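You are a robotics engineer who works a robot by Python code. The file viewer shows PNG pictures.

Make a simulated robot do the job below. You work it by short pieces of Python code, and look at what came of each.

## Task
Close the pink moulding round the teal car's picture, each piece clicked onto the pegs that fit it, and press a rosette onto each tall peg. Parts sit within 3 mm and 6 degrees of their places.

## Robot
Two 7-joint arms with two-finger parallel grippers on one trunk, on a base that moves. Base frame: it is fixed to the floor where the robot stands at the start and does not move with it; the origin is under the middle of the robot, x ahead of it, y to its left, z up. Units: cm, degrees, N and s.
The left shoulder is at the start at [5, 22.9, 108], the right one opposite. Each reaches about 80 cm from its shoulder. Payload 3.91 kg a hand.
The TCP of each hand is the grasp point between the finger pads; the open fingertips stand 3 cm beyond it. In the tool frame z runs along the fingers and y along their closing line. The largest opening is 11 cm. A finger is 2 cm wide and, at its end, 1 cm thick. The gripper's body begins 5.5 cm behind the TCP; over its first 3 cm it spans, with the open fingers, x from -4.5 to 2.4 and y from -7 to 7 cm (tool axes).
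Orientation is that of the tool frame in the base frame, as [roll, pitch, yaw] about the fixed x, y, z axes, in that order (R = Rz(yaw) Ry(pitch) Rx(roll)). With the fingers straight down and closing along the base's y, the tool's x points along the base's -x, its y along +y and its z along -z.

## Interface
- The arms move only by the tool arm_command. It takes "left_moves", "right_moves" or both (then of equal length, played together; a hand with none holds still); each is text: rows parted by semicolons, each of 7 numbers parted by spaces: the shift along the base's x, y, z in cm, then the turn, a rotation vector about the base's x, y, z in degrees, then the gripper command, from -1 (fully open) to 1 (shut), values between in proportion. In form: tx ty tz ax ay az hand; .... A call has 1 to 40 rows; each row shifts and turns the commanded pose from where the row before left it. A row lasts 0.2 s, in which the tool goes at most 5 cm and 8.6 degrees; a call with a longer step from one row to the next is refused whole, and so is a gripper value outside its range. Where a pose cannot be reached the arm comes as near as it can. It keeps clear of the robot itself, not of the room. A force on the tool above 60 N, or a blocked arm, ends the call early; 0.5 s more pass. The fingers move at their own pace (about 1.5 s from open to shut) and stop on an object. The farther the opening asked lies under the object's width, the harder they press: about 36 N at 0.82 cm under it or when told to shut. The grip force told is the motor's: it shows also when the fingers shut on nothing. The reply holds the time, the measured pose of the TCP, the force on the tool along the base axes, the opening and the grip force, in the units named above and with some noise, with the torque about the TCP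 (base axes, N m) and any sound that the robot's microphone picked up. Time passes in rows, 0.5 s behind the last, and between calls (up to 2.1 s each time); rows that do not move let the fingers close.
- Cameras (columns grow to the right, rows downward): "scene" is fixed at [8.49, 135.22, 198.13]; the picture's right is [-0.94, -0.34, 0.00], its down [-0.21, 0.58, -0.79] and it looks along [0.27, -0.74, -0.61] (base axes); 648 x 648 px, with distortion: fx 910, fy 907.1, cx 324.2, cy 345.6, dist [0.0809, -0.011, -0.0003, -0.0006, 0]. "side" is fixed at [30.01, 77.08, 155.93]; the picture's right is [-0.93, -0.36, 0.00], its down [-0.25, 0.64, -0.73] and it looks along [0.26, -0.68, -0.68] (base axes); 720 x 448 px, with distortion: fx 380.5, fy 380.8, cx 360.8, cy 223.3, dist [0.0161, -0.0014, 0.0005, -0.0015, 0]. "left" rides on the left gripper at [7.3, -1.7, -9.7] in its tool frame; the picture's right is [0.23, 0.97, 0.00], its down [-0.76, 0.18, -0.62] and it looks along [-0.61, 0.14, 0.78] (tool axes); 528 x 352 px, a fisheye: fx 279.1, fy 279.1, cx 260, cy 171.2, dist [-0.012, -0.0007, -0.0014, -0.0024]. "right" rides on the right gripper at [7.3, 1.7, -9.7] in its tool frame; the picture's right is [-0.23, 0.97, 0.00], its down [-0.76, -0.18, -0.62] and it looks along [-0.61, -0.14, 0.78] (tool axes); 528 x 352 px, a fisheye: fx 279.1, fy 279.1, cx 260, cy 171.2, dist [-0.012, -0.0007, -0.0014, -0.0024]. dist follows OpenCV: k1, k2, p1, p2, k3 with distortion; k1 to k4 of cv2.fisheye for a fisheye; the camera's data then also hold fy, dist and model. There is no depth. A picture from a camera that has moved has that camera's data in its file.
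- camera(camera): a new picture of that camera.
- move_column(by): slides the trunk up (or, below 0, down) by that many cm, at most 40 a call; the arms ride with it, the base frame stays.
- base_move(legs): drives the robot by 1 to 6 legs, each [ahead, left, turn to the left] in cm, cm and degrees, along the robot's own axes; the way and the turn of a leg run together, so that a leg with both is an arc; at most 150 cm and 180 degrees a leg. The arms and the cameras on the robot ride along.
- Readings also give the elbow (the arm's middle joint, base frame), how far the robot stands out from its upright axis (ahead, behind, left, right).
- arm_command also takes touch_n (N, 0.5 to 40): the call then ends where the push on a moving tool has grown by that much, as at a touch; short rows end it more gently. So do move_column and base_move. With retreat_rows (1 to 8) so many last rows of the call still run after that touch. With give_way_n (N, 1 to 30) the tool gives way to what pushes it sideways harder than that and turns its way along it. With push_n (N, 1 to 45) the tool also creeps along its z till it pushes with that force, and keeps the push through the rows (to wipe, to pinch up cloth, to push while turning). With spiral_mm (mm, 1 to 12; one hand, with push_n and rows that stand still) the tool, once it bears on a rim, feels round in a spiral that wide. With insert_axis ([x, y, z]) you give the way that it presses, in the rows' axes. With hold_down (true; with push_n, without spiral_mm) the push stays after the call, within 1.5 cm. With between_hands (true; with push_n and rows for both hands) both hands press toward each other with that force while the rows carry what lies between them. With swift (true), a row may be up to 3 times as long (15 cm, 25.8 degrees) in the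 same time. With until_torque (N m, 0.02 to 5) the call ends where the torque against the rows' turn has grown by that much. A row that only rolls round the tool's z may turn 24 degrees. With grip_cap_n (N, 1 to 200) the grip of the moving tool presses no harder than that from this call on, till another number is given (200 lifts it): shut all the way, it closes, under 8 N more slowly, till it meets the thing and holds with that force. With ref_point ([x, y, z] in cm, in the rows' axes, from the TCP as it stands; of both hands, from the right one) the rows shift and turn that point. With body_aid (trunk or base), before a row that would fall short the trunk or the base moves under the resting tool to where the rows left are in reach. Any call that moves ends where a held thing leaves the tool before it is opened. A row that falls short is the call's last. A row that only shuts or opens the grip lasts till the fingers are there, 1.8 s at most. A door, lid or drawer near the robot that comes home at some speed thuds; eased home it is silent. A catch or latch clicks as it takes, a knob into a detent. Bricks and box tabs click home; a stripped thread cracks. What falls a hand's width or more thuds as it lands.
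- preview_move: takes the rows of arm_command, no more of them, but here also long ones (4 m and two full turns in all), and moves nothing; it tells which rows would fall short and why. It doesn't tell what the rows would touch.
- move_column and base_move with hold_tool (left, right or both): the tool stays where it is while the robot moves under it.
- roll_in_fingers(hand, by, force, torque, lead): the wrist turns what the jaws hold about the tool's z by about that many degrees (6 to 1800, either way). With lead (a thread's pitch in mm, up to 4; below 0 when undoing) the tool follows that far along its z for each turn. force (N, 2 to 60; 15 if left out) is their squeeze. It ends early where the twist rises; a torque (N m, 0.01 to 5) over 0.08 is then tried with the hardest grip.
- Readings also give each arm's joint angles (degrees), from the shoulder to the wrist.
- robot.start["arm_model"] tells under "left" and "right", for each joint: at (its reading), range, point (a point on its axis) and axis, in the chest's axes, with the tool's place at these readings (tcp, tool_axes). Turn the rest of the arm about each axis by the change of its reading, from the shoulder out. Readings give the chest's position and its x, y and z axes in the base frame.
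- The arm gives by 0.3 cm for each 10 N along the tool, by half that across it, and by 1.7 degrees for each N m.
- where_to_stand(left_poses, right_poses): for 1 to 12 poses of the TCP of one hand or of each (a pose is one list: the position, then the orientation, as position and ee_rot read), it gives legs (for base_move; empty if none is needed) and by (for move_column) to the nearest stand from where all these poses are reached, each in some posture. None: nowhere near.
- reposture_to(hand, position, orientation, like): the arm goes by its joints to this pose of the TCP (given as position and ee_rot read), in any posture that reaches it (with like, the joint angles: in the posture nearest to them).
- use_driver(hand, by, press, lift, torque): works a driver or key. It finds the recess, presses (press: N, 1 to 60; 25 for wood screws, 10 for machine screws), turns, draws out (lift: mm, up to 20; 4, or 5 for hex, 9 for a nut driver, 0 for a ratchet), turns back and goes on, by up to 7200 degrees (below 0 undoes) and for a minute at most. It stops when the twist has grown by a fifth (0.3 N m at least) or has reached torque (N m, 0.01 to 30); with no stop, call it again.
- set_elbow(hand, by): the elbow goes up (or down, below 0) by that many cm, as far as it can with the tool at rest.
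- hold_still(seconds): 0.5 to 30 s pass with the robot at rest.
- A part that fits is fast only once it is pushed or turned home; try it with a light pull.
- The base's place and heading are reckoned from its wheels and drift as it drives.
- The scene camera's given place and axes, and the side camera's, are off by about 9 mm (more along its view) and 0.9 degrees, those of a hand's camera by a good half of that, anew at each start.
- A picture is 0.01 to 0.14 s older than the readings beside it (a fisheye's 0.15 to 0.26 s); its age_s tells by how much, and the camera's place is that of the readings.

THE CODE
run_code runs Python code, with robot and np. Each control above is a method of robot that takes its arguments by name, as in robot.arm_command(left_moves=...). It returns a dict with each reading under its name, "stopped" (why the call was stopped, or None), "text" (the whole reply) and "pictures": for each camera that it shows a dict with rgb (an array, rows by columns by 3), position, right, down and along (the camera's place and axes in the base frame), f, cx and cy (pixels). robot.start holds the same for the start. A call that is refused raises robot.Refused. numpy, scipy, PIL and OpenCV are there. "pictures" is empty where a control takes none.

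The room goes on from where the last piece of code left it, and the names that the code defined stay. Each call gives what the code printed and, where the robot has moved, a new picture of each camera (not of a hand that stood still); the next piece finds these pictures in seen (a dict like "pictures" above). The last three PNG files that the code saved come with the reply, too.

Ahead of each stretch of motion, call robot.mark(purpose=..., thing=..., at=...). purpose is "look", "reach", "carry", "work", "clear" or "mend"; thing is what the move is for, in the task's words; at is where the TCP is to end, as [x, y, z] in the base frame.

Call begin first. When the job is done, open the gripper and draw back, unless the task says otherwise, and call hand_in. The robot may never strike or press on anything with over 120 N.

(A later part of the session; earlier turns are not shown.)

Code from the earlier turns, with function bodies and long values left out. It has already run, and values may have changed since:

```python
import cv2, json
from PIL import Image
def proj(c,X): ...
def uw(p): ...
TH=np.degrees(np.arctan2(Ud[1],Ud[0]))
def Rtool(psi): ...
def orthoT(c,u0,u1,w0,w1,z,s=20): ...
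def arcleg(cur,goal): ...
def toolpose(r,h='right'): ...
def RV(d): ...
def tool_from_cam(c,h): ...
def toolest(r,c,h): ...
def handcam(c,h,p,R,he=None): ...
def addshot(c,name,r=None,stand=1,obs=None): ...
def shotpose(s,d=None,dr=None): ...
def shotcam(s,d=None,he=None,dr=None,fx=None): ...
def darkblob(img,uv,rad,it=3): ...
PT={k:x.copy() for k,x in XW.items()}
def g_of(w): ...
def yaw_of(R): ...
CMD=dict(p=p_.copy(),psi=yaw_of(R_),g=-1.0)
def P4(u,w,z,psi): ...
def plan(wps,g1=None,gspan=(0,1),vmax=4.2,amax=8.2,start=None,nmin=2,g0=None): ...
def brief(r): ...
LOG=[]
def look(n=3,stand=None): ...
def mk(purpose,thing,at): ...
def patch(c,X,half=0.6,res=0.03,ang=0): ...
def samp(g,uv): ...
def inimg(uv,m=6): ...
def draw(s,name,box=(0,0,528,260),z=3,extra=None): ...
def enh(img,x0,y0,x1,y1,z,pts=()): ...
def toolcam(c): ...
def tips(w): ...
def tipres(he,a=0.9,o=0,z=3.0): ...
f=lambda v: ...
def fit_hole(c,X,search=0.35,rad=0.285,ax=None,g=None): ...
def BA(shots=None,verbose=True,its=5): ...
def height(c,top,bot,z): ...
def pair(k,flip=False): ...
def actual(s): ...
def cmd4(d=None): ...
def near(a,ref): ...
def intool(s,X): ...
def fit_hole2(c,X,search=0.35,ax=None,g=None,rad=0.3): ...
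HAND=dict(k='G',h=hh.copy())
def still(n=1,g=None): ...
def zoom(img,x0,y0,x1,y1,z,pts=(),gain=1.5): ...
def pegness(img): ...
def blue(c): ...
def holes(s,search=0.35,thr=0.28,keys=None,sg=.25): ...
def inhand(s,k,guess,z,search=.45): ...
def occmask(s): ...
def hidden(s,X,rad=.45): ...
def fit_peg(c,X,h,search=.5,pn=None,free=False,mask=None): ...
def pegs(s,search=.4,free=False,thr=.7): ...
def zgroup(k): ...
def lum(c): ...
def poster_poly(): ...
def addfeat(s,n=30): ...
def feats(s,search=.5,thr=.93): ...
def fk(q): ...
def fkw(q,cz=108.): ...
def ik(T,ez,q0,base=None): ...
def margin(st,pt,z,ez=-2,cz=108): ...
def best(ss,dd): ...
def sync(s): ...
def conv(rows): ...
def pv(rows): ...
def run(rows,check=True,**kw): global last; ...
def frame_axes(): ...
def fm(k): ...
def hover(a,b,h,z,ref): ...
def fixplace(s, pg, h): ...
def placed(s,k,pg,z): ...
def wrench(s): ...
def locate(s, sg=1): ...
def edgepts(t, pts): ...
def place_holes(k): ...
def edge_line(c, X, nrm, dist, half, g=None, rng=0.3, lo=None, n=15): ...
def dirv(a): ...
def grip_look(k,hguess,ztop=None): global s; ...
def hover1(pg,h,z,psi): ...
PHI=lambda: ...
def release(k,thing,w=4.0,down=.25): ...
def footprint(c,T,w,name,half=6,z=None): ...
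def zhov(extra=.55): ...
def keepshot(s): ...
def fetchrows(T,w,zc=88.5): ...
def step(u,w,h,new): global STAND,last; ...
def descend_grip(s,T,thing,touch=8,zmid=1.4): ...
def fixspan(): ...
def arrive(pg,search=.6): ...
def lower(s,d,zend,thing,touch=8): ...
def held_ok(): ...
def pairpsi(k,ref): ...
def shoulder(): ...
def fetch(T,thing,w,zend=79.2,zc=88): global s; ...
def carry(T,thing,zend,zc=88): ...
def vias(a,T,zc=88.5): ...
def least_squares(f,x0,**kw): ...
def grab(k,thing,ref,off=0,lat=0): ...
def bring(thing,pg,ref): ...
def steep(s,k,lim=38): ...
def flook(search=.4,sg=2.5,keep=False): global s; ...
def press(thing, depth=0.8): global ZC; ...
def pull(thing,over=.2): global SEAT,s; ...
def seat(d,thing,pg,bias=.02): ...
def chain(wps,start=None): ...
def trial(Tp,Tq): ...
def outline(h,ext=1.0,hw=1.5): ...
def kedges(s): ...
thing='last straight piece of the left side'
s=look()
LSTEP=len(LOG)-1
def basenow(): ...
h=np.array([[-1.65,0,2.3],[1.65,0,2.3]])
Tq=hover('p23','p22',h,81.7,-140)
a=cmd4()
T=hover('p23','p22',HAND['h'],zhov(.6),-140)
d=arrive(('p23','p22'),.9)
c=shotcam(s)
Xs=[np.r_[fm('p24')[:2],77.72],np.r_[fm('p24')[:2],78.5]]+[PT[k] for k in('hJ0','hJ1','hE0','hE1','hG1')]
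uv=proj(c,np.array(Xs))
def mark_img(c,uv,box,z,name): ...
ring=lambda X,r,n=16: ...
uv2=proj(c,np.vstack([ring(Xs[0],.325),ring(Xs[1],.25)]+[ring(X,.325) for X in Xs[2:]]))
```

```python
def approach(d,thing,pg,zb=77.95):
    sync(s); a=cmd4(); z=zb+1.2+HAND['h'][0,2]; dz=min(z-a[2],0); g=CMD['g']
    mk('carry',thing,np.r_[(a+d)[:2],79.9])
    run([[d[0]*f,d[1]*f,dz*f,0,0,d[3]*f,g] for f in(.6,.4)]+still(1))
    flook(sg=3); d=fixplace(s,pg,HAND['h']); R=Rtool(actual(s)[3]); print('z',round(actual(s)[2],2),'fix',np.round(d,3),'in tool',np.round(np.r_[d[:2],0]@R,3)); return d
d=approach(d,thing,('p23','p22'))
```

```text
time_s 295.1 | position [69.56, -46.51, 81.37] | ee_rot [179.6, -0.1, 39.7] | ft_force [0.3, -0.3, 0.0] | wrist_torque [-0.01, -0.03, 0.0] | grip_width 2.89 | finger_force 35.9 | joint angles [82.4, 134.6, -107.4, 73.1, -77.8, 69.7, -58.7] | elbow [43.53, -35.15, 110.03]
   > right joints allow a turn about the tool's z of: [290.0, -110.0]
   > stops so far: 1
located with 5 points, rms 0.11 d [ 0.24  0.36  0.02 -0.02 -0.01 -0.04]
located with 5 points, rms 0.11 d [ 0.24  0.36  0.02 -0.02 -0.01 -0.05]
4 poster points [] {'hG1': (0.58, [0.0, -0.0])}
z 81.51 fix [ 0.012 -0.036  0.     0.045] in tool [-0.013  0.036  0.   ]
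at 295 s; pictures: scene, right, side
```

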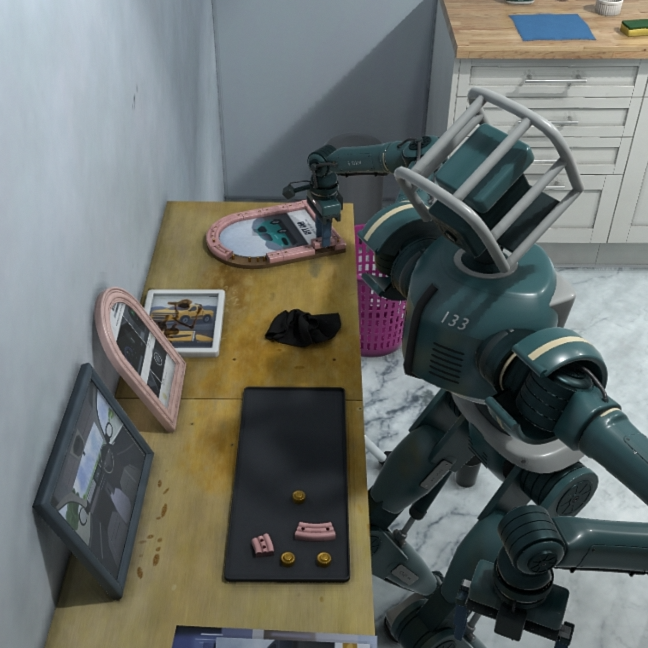

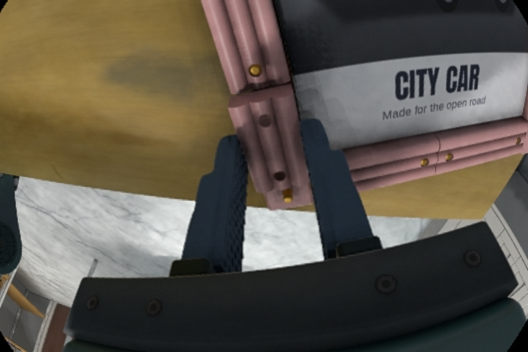

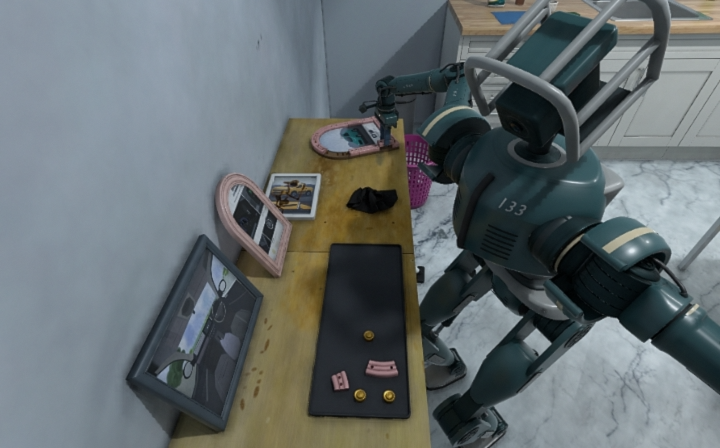

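```python
ok=seat(d,thing,('p23','p22'),bias=0); print(ok)
```

```text
time_s 296.9 | position [69.59, -46.3, 79.92] | ee_rot [179.6, -0.1, 39.7] | ft_force [-0.6, 0.4, 0.0] | wrist_torque [0.02, 0.0, 0.01] | grip_width 2.89 | finger_force 36.3 | joint angles [83.7, 133.9, -109.8, 72.3, -77.9, 68.1, -58.8] | elbow [43.62, -35.13, 109.54]
   > right joints allow a turn about the tool's z of: [290.0, -110.0]
   > stops so far: 1
located with 4 points, rms 0.11 d [0.16 0.22 0.07 0.07 0.02 0.  ]
located with 4 points, rms 0.12 d [0.16 0.22 0.07 0.07 0.02 0.  ]
3 poster points [] {'hG1': (0.54, [-0.0, -0.0])}
lowered to 80.13 (wanted 80.13) fix [0.038 0.014 0.    0.048]
time_s 298.2 | position [69.68, -46.4, 79.86] | ee_rot [179.6, -0.2, 39.7] | ft_force [0.3, -1.4, 17.3] | wrist_torque [0.32, 0.21, -0.01] | grip_width 2.89 | finger_force 35.9 | joint angles [84.2, 133.5, -110.4, 71.5, -77.7, 67.9, -59.2] | elbow [43.57, -35.11, 109.54]
   > right_mean force: [0.11, -0.66, 18.05]
   > right joints allow a turn about the tool's z of: [290.0, -110.0]
   > heard: snap
   > stops so far: 1
located with 4 points, rms 0.13 d [0.15 0.25 0.07 0.1  0.03 0.01]
located with 4 points, rms 0.14 d [0.15 0.25 0.07 0.1  0.03 0.01]
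3 poster points [] {'hG1': (0.48, [0.0, -0.0])}
F tool [ -0.6   1.3 -17.3] contact at x,y [ 0.34 -2.43]
top of the piece at 77.62
time_s 299.5 | position [69.69, -46.41, 79.88] | ee_rot [179.7, -0.2, 39.7] | ft_force [-0.2, 0.7, -5.0] | wrist_torque [0.08, 0.05, 0.01] | grip_width 2.89 | finger_force 36.8 | joint angles [85.5, 134.1, -110.0, 72.0, -79.3, 68.8, -58.8] | elbow [43.59, -35.12, 109.17]
   > right_mean force: [0.02, -0.2, -4.44]
   > right joints allow a turn about the tool's z of: [290.0, -110.0]
   > stops so far: 1
located with 4 points, rms 0.12 d [ 0.15  0.25  0.07  0.12  0.04 -0.01]
located with 4 points, rms 0.12 d [ 0.15  0.25  0.07  0.12  0.04 -0.  ]
3 poster points [] {'hG1': (0.47, [0.0, -0.0])}
hand rose 0.01 by the readings, 0.01 against the board
pull -4.44
True
at 300 s; pictures: scene, right, side, b.png
```

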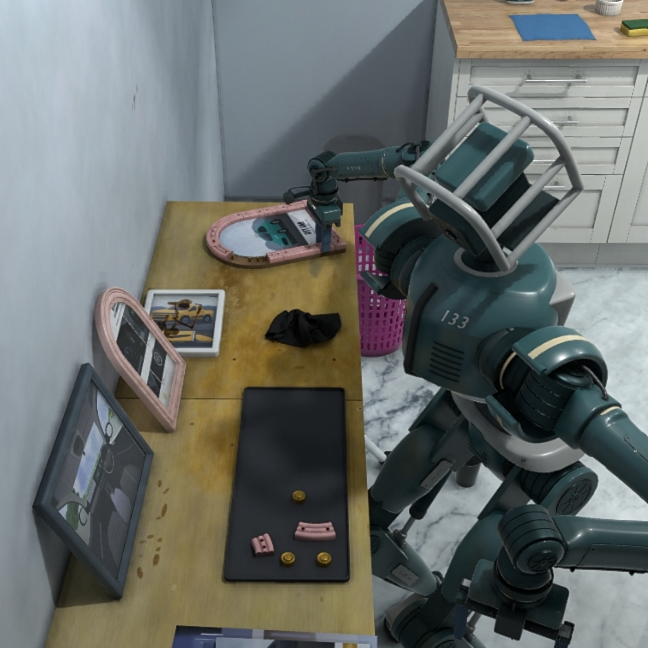

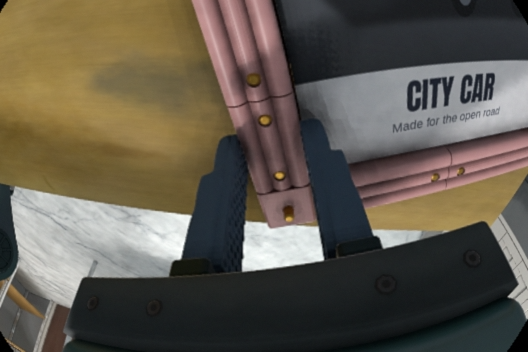

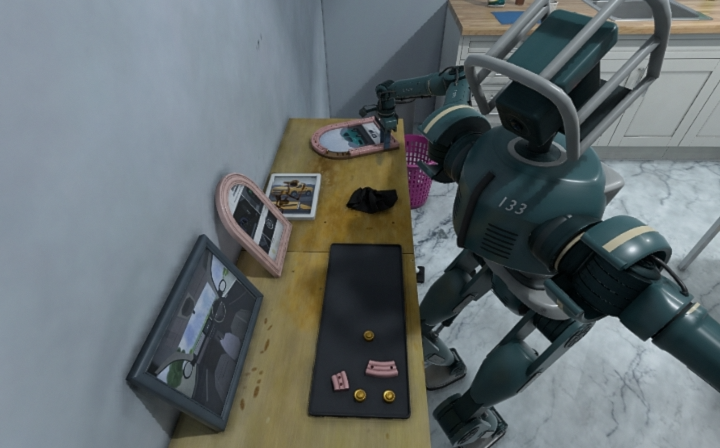

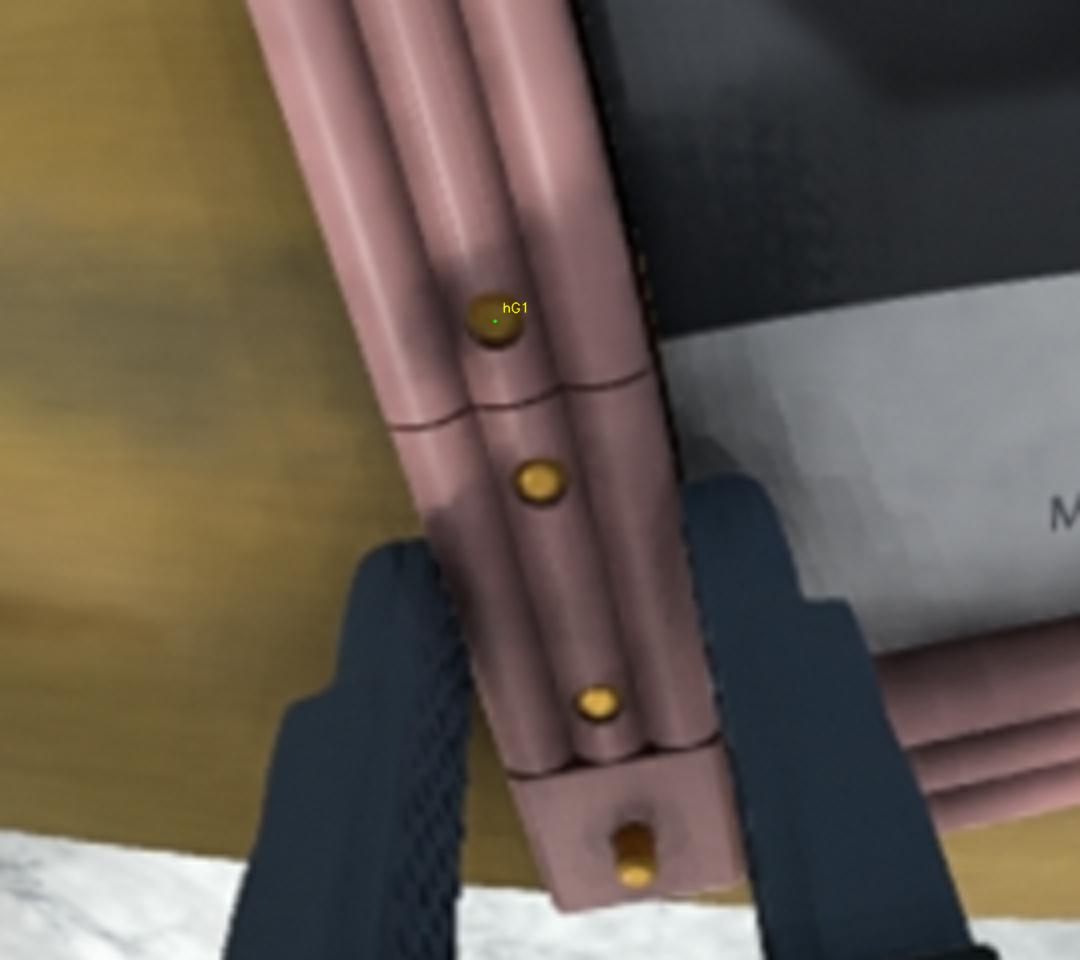

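```python
m,a_,fl=pairpsi('Q',TH-73); Tp=np.r_[m[:2],82.8,a_]
h=np.array([[-.735,0,2.3],[.735,0,2.3]]); Tq=hover('p17','p16',h,81.7,-169+TH)
print(np.round(Tp,1),np.round(Tq,1),np.round(uw(Tq),2)); t=trial(Tp,Tq); print(t)
if t=='every row is in reach':
    release('H',thing,3.7,.2)
    thing='shortest arc of the arch'
    fetch(Tp,thing,4.3)
    m,a_,fl=pairpsi('Q',TH-73); footprint(shotcam(s),np.r_[m[:2],79,a_],4.3,'a.png')
```

```text
[ 49.3  44.5  82.8 -53.7] [  81.9  -36.6   81.7 -149.9] [ 22.9  -61.52]
every row is in reach
time_s 300.2 | position [69.72, -46.41, 79.89] | ee_rot [179.7, -0.2, 39.7] | ft_force [0.2, 0.1, -0.8] | wrist_torque [-0.01, -0.01, -0.02] | grip_width 3.67 | finger_force 0.1 | joint angles [85.5, 133.9, -110.1, 71.8, -79.2, 68.8, -58.9] | elbow [43.84, -35.23, 109.5]
   > right joints allow a turn about the tool's z of: [290.0, -110.0]
   > stops so far: 1
28 rows [[22.0, -43.0], [26.0, -21.0], [20.0, -1.0]]
time_s 306.5 | position [48.99, 44.74, 82.63] | ee_rot [179.8, -0.1, 126.7] | ft_force [0.4, 0.3, -0.8] | wrist_torque [0.03, 0.01, 0.0] | grip_width 4.29 | finger_force 0.1 | joint angles [76.8, 3.1, -85.0, 77.7, -104.0, 91.1, -7.4] | elbow [61.81, 17.44, 101.67]
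   > right_mean force: [0.07, 0.01, -0.25]
   > right joints allow a turn about the tool's z of: [190.0, -160.0]
   > stops so far: 1
{'O0': (0.51, [-0.07, -0.07]), 'O1': (0.58, [-0.09, -0.07]), 'Q0': (0.49, [-0.03, -0.07]), 'Q1': (0.49, [-0.04, -0.07])}
FR [ 72.926 -57.411   0.23 ]
cost 594.3 nobs 1670 right HE [ 0.18 -0.43  0.83  0.34  0.27  0.51] +- [0.02 0.02 0.08 0.03 0.03 0.06]
DR {0: [0.24, 0.19, -0.71], 1: [0.0, 0.0, 0.0], 2: [-0.03, 0.06, -0.28], 101: [-0.05, -0.12, -0.21], 3: [-0.06, -0.06, -0.12], 102: [-0.11, -0.05, -0.13], 103: [-0.05, -0.17, -0.05], 104: [-0.16, 0.06, -0.1], 105: [0.04, 0.14, -0.18], 106: [-0.24, -0.2, 0.05], 107: [0.0, 0.15, -0.22], 108: [-0.09, -0.19, 0.03], 109: [-0.04, 0.05, -0.06], 110: [-0.03, 0.01, -0.09], 111: [0.1, 0.16, -0.25], 4: [-0.16, -0.17, -0.3], 112: [-0.05, -0.06, -0.22]} Z {'hole': (76.86, 0.08), 'peg': (76.97, 0.08), 'post': (76.73, 0.08), 'tall': (77.36, 0.09), 'block': (76.92, 0.08), 'fhole': (77.73, 0.1), 'fblock': (77.68, 5.0)}
57 right 4 rms 0.07 d [-0.   -0.   -0.07  0.02  0.01 -0.  ] []
58 right 4 rms 0.11 d [ 0.03  0.02 -0.05 -0.    0.    0.04] []
at 307 s; pictures: scene, right, side, b.png, a.png
```

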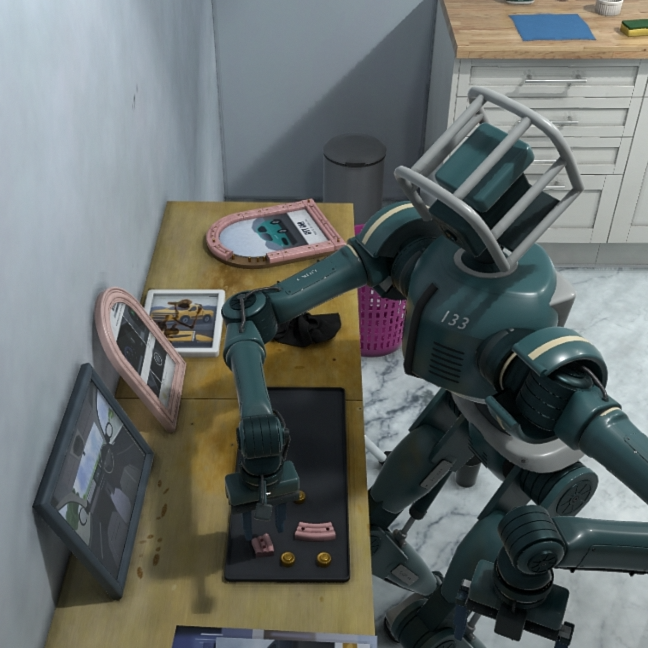

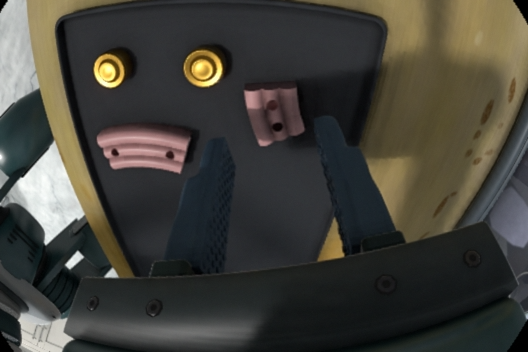

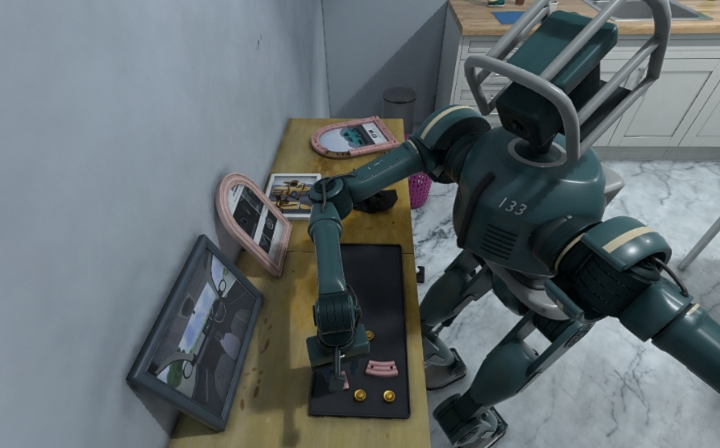

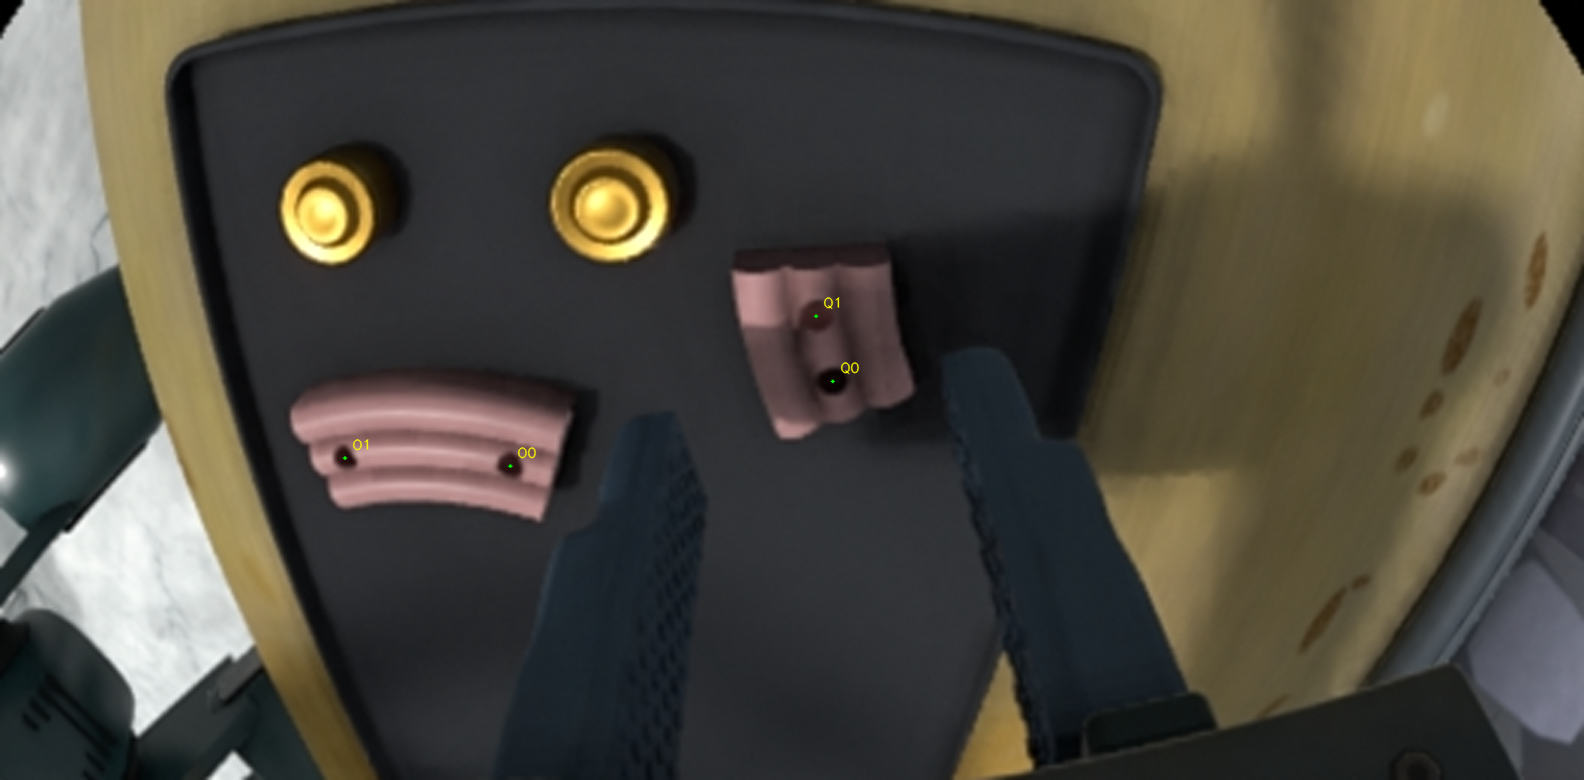

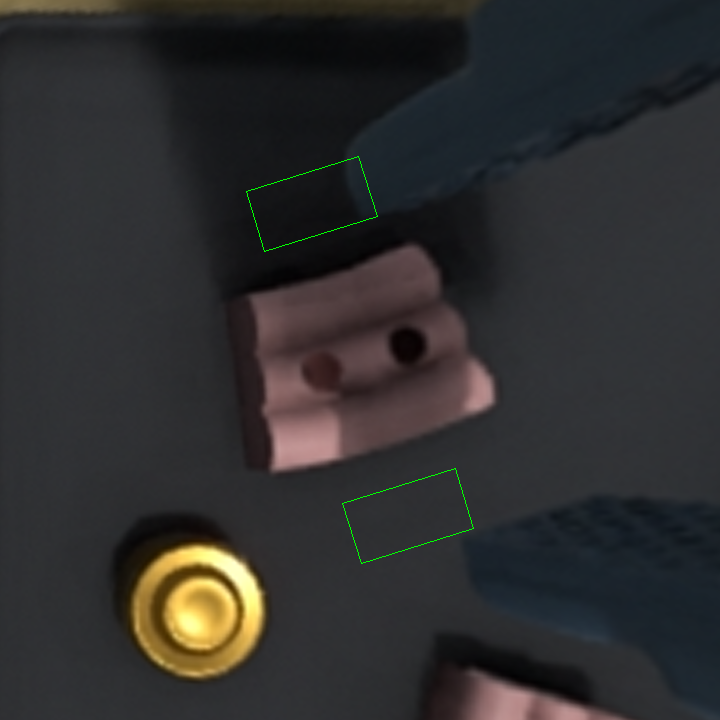

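```python
sQ=s
grab('Q',thing,TH-73,0,0)
d=bring(thing,('p17','p16'),-169+TH)
```

```text
time_s 308.8 | position [49.21, 44.93, 79.19] | ee_rot [179.7, -0.1, 126.7] | ft_force [0.3, 0.4, -0.2] | wrist_torque [0.03, -0.02, 0.01] | grip_width 2.95 | finger_force 35.8 | joint angles [74.1, 2.6, -87.2, 75.2, -106.1, 87.7, -8.7] | elbow [61.15, 17.26, 99.94]
   > right_mean force: [-0.12, 0.06, -0.01]
   > right joints allow a turn about the tool's z of: [200.0, -160.0]
   > stops so far: 1
Q [-0.747 -0.004  2.398] 0.55 0.34 [275.54 161.2 ]
Q [ 0.719 -0.004  2.398] 0.33 0.32 [269.19 136.87]
2 landmarks; d [ 0.03  0.01 -0.05  0.01 -0.01  0.01] span 1.467 1.468799794088189 actual-cmd [ 0.02 -0.04  0.11 -0.06]
[  81.93  -36.55   81.8  -149.82]
26 rows [[20.0, -1.0], [26.0, -21.0], [22.0, -43.0]]
time_s 314.5 | position [82.12, -35.95, 81.78] | ee_rot [179.6, -0.4, 30.4] | ft_force [-0.1, -0.2, -0.5] | wrist_torque [-0.04, -0.02, 0.02] | grip_width 2.95 | finger_force 35.7 | joint angles [76.0, 114.7, -101.9, 69.4, -75.3, 68.8, -33.6] | elbow [53.93, -32.5, 111.08]
   > right_mean force: [0.58, 0.05, -0.2]
   > right joints allow a turn about the tool's z of: [210.0, -140.0]
   > stops so far: 1
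   chest [20.97, 8.17, 108.55]
located with 16 points, rms 0.28 d [ 0.13  0.17 -0.02  0.02  0.14 -0.31]
located with 16 points, rms 0.29 d [ 0.13  0.17 -0.02  0.02  0.14 -0.31]
15 poster points ['p15'] {}
FR [ 72.928 -57.412   0.239]
cost 607.1 nobs 1706 right HE [ 0.18 -0.43  0.83  0.35  0.26  0.51] +- [0.02 0.02 0.08 0.03 0.03 0.05]
DR {0: [0.24, 0.19, -0.71], 1: [0.0, 0.0, 0.0], 2: [-0.03, 0.06, -0.28], 101: [-0.05, -0.13, -0.21], 3: [-0.06, -0.06, -0.12], 102: [-0.11, -0.06, -0.13], 103: [-0.05, -0.17, -0.04], 104: [-0.16, 0.06, -0.1], 105: [0.04, 0.14, -0.18], 106: [-0.24, -0.2, 0.05], 107: [0.0, 0.15, -0.22], 108: [-0.11, -0.21, 0.04], 109: [-0.05, 0.04, -0.05], 110: [-0.04, 0.0, -0.08], 111: [0.09, 0.13, -0.23], 4: [-0.15, -0.17, -0.3], 112: [-0.05, -0.06, -0.22], 113: [0.17, 0.44, -0.61]} Z {'hole': (76.86, 0.08), 'peg': (76.97, 0.08), 'post': (76.74, 0.08), 'tall': (77.36, 0.09), 'block': (76.93, 0.08), 'fhole': (77.73, 0.1), 'fblock': (77.68, 5.0)}
59 right 2 rms 0.03 d [ 0.03  0.01 -0.05  0.01 -0.01  0.01] []
60 right 16 rms 0.23 d [ 0.    0.   -0.01  0.02  0.03 -0.01] []
fix [-0.119 -0.134  0.     0.316] actual-cmd [ 0.09  0.14  0.   -0.31]
Q [-0.743  0.011  2.398] 0.55 0.32 [275.82 161.06]
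Q [ 0.723 -0.022  2.398] 0.39 0.32 [268.8  136.88]
at 315 s; pictures: scene, right, side, b.png, a.png
```

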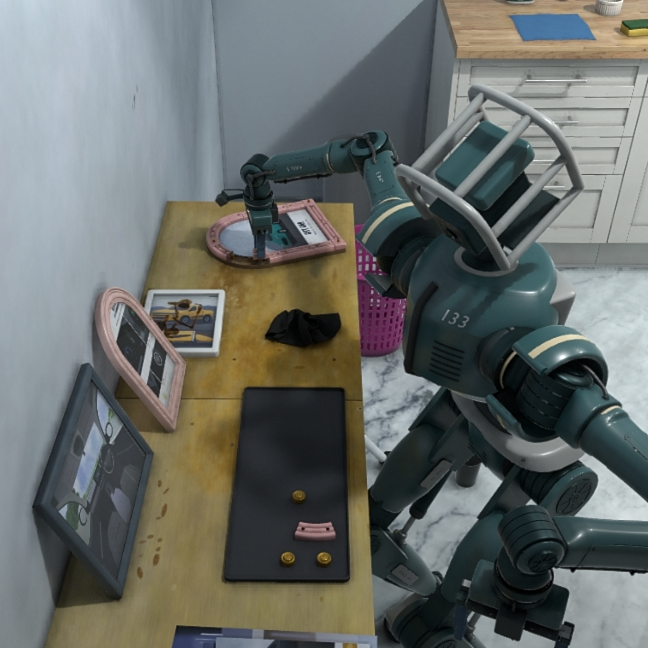

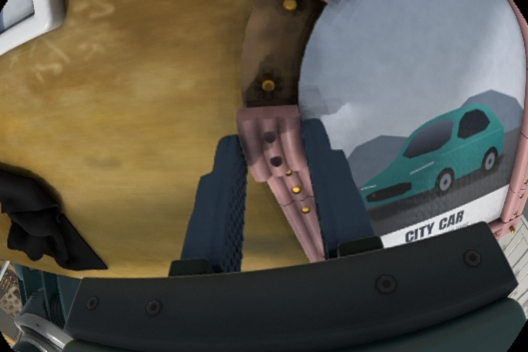

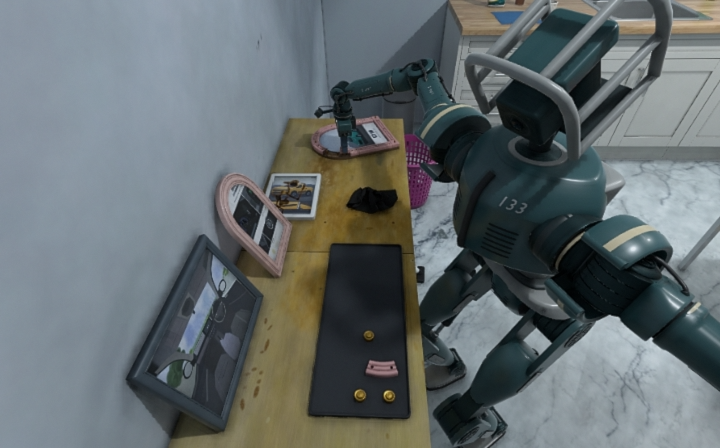

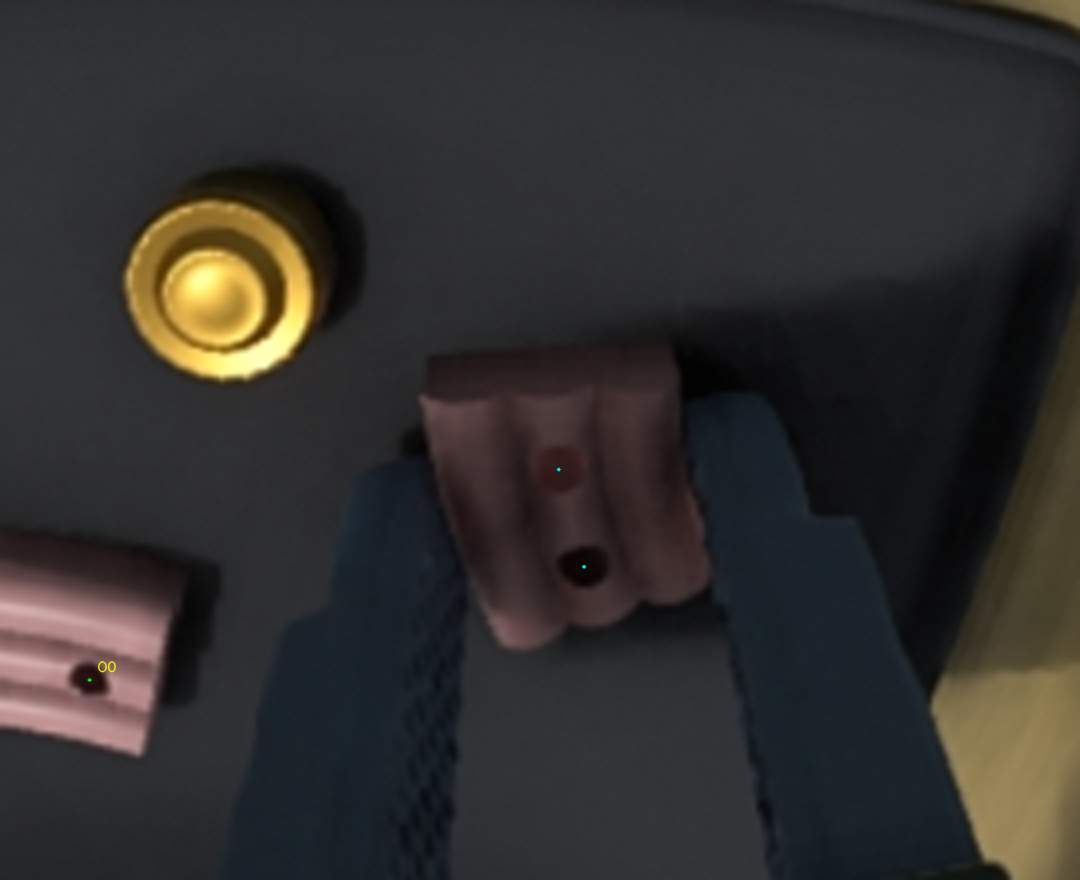

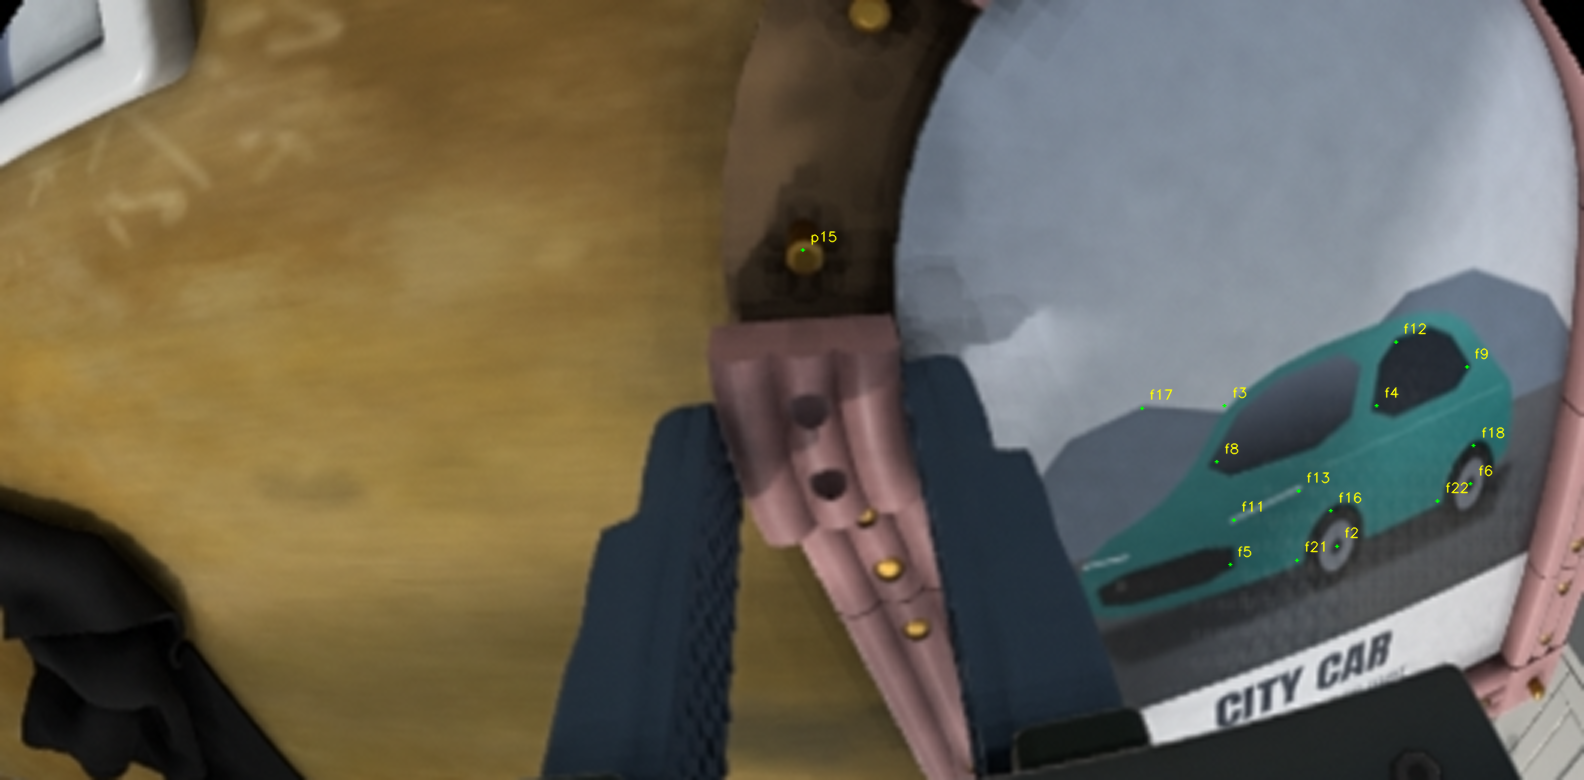

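```python
ok=seat(d,thing,('p17','p16'),bias=-.02); print(ok)
```

```text
time_s 316.3 | position [82.02, -36.16, 80.19] | ee_rot [179.6, -0.4, 30.4] | ft_force [-1.1, 0.0, -0.2] | wrist_torque [-0.03, 0.01, 0.03] | grip_width 2.95 | finger_force 35.6 | joint angles [76.6, 113.7, -105.4, 68.4, -73.9, 66.2, -34.3] | elbow [54.3, -32.15, 110.48]
   > right joints allow a turn about the tool's z of: [210.0, -130.0]
   > stops so far: 1
   chest [20.96, 8.17, 108.56]
located with 15 points, rms 0.21 d [ 0.2   0.23  0.03  0.    0.14 -0.23]
located with 15 points, rms 0.22 d [ 0.2   0.23  0.03  0.01  0.14 -0.23]
14 poster points ['p15'] {}
lowered to 80.24 (wanted 80.20) fix [-0.044  0.004  0.     0.293]
time_s 317.6 | position [81.97, -36.17, 79.96] | ee_rot [179.6, -0.4, 30.3] | ft_force [0.5, -0.2, 17.7] | wrist_torque [0.02, 0.19, 0.03] | grip_width 2.95 | finger_force 36.5 | joint angles [76.7, 113.2, -106.1, 67.6, -73.3, 65.9, -34.8] | elbow [54.5, -32.0, 110.52]
   > right_mean force: [-0.1, -0.95, 19.05]
   > right joints allow a turn about the tool's z of: [210.0, -130.0]
   > heard: snap
   > stops so far: 1
   chest [20.9, 8.37, 108.61]
located with 15 points, rms 0.19 d [ 0.17  0.2   0.01  0.01  0.06 -0.17]
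located with 15 points, rms 0.19 d [ 0.17  0.2   0.01  0.01  0.06 -0.17]
14 poster points ['p15'] {}
F tool [  0.4   0.5 -17.7] contact at x,y [-0.95 -0.72]
top of the piece at 77.70
time_s 318.9 | position [81.97, -36.17, 79.96] | ee_rot [179.7, -0.3, 30.4] | ft_force [-0.2, 0.6, -5.3] | wrist_torque [0.03, 0.01, -0.08] | grip_width 2.95 | finger_force 36.3 | joint angles [76.2, 113.6, -105.4, 68.4, -73.5, 66.0, -34.4] | elbow [54.27, -32.13, 110.59]
   > right_mean force: [0.33, 0.13, -5.08]
   > right joints allow a turn about the tool's z of: [210.0, -130.0]
   > stops so far: 1
   chest [21.1, 8.16, 108.62]
located with 15 points, rms 0.60 d [ 0.24  0.23  0.04  0.02  0.2  -0.42]
located with 15 points, rms 0.58 d [ 0.24  0.23  0.04  0.04  0.2  -0.44]
14 poster points ['p15'] {}
hand rose -0.00 by the readings, 0.03 against the board
pull -5.08
True
at 319 s; pictures: scene, right, side, b.png
```

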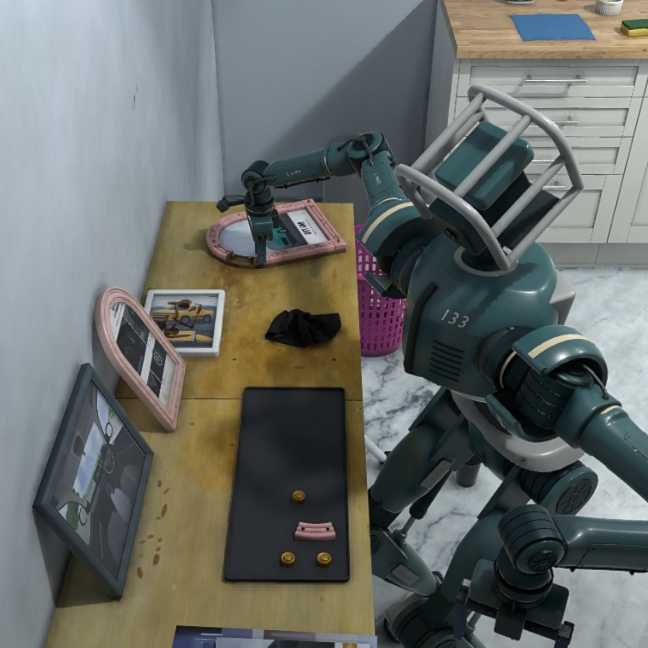

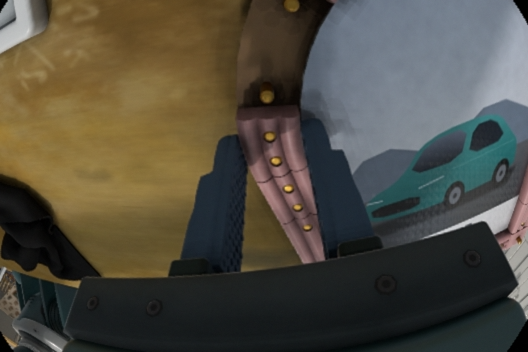

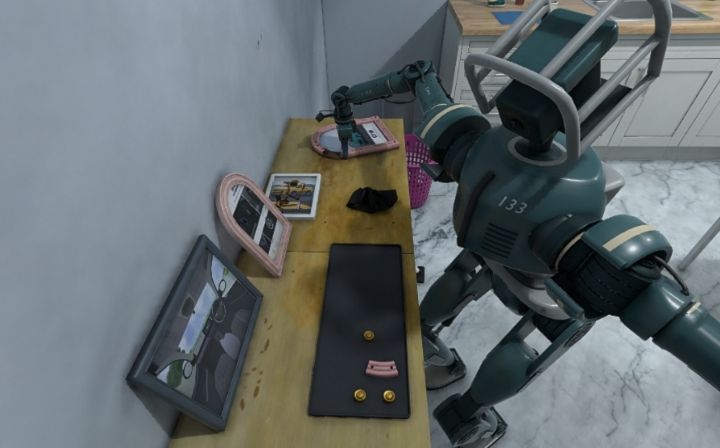

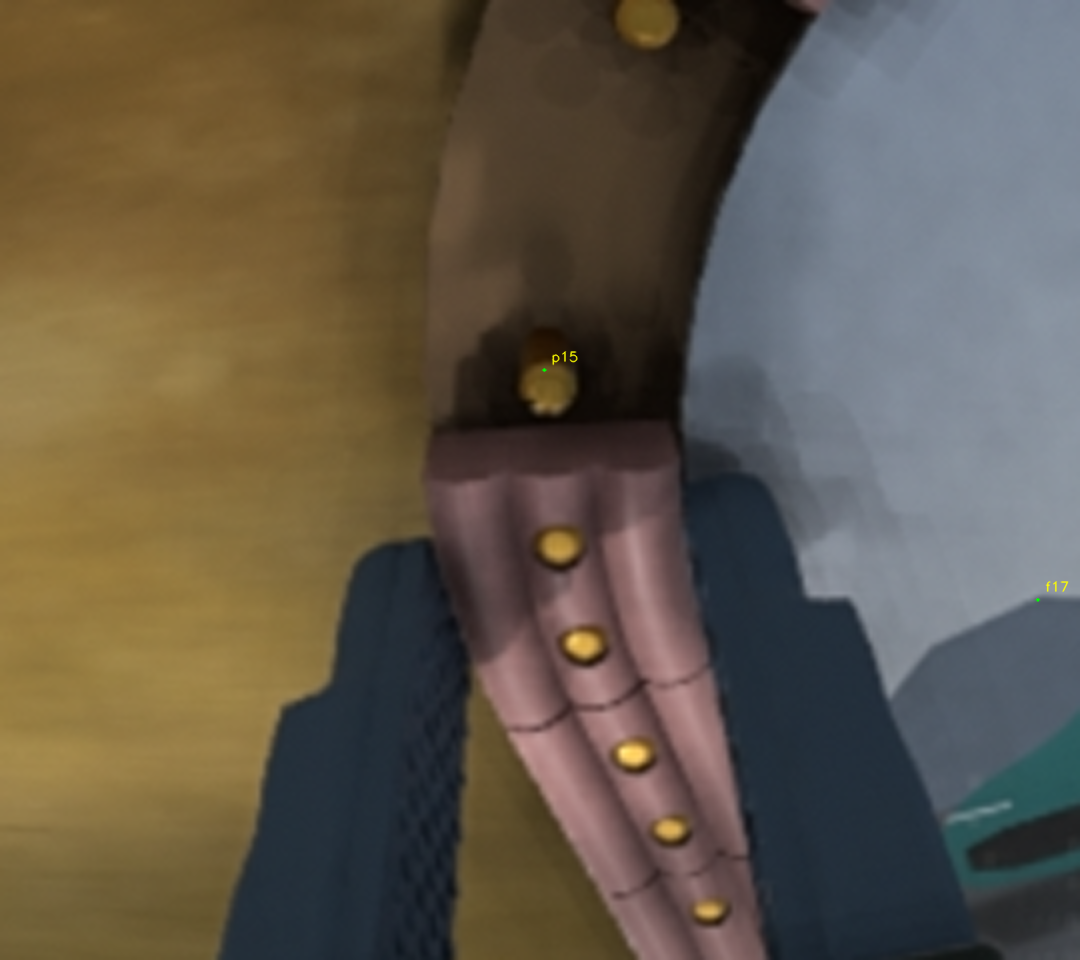

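```python
m,a_,fl=pairpsi('O',TH-180); Tp=np.r_[(m-.19*dirv(a_+90))[:2],82.8,a_]
h=np.array([[-2.115,.19,2.3],[2.115,.19,2.3]]); Tq=hover('p15','p14',h,81.7,-196+TH)
print(np.round(Tp,1),np.round(Tq,1),np.round(uw(Tq),2)); t=trial(Tp,Tq); print(t)
if t=='every row is in reach':
    release('Q',thing,3.8,.2)
    thing='last arc of the arch'
    fetch(Tp,thing,4.3)
    m,a_,fl=pairpsi('O',TH-180); footprint(shotcam(s),np.r_[(m-.19*dirv(a_+90))[:2],79,a_],4.3,'a.png',half=7)
```

```text
[  42.    38.8   82.8 -161.5] [  86.5  -35.2   81.7 -176.4] [ 27.71 -61.72]
every row is in reach
time_s 319.6 | position [81.99, -36.18, 79.98] | ee_rot [179.7, -0.3, 30.4] | ft_force [-0.3, -0.1, 1.0] | wrist_torque [0.0, -0.01, 0.01] | grip_width 3.77 | finger_force 0.0 | joint angles [76.2, 113.5, -105.5, 68.2, -73.5, 65.9, -34.4] | elbow [54.03, -32.12, 110.63]
   > right joints allow a turn about the tool's z of: [210.0, -130.0]
   > stops so far: 1
   chest [21.06, 8.18, 108.63]
26 rows [[22.0, -43.0], [26.0, -21.0], [20.0, -1.0]]
time_s 325.3 | position [41.7, 38.94, 82.65] | ee_rot [-180.0, -0.3, 19.3] | ft_force [-0.4, 0.4, 0.4] | wrist_torque [0.01, -0.01, 0.02] | grip_width 4.34 | finger_force 0.0 | joint angles [71.9, 3.9, -84.2, 95.9, -107.8, 96.2, 116.4] | elbow [61.66, 16.6, 99.11]
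   > right_mean force: [0.39, -0.18, -0.44]
   > right joints allow a turn about the tool's z of: [60.0, -290.0]
   > stops so far: 1
   chest [21.06, 8.19, 108.64]
{'O0': (0.33, [-0.0, -0.13]), 'O1': (0.52, [0.02, -0.12])}
FR [ 72.923 -57.408   0.237]
cost 609.4 nobs 1710 right HE [ 0.18 -0.44  0.83  0.35  0.26  0.51] +- [0.02 0.02 0.08 0.03 0.03 0.05]
DR {0: [0.24, 0.19, -0.71], 1: [0.0, 0.0, 0.0], 2: [-0.03, 0.06, -0.28], 101: [-0.05, -0.12, -0.21], 3: [-0.06, -0.07, -0.12], 102: [-0.1, -0.05, -0.13], 103: [-0.05, -0.16, -0.04], 104: [-0.16, 0.06, -0.1], 105: [0.04, 0.14, -0.18], 106: [-0.24, -0.2, 0.05], 107: [0.01, 0.15, -0.22], 108: [-0.1, -0.21, 0.04], 109: [-0.04, 0.04, -0.05], 110: [-0.03, 0.01, -0.08], 111: [0.09, 0.14, -0.23], 4: [-0.15, -0.14, -0.3], 112: [-0.05, -0.06, -0.22], 113: [0.17, 0.44, -0.61]} Z {'hole': (76.86, 0.08), 'peg': (76.97, 0.08), 'post': (76.74, 0.08), 'tall': (77.36, 0.09), 'block': (76.93, 0.08), 'fhole': (77.73, 0.1), 'fblock': (77.68, 5.0)}
60 right 16 rms 0.23 d [ 0.    0.   -0.01  0.02  0.03 -0.01] []
61 right 2 rms 0.11 d [0.   0.08 0.03 0.01 0.   0.  ] []
at 325 s; pictures: scene, right, side, b.png, a.png
```

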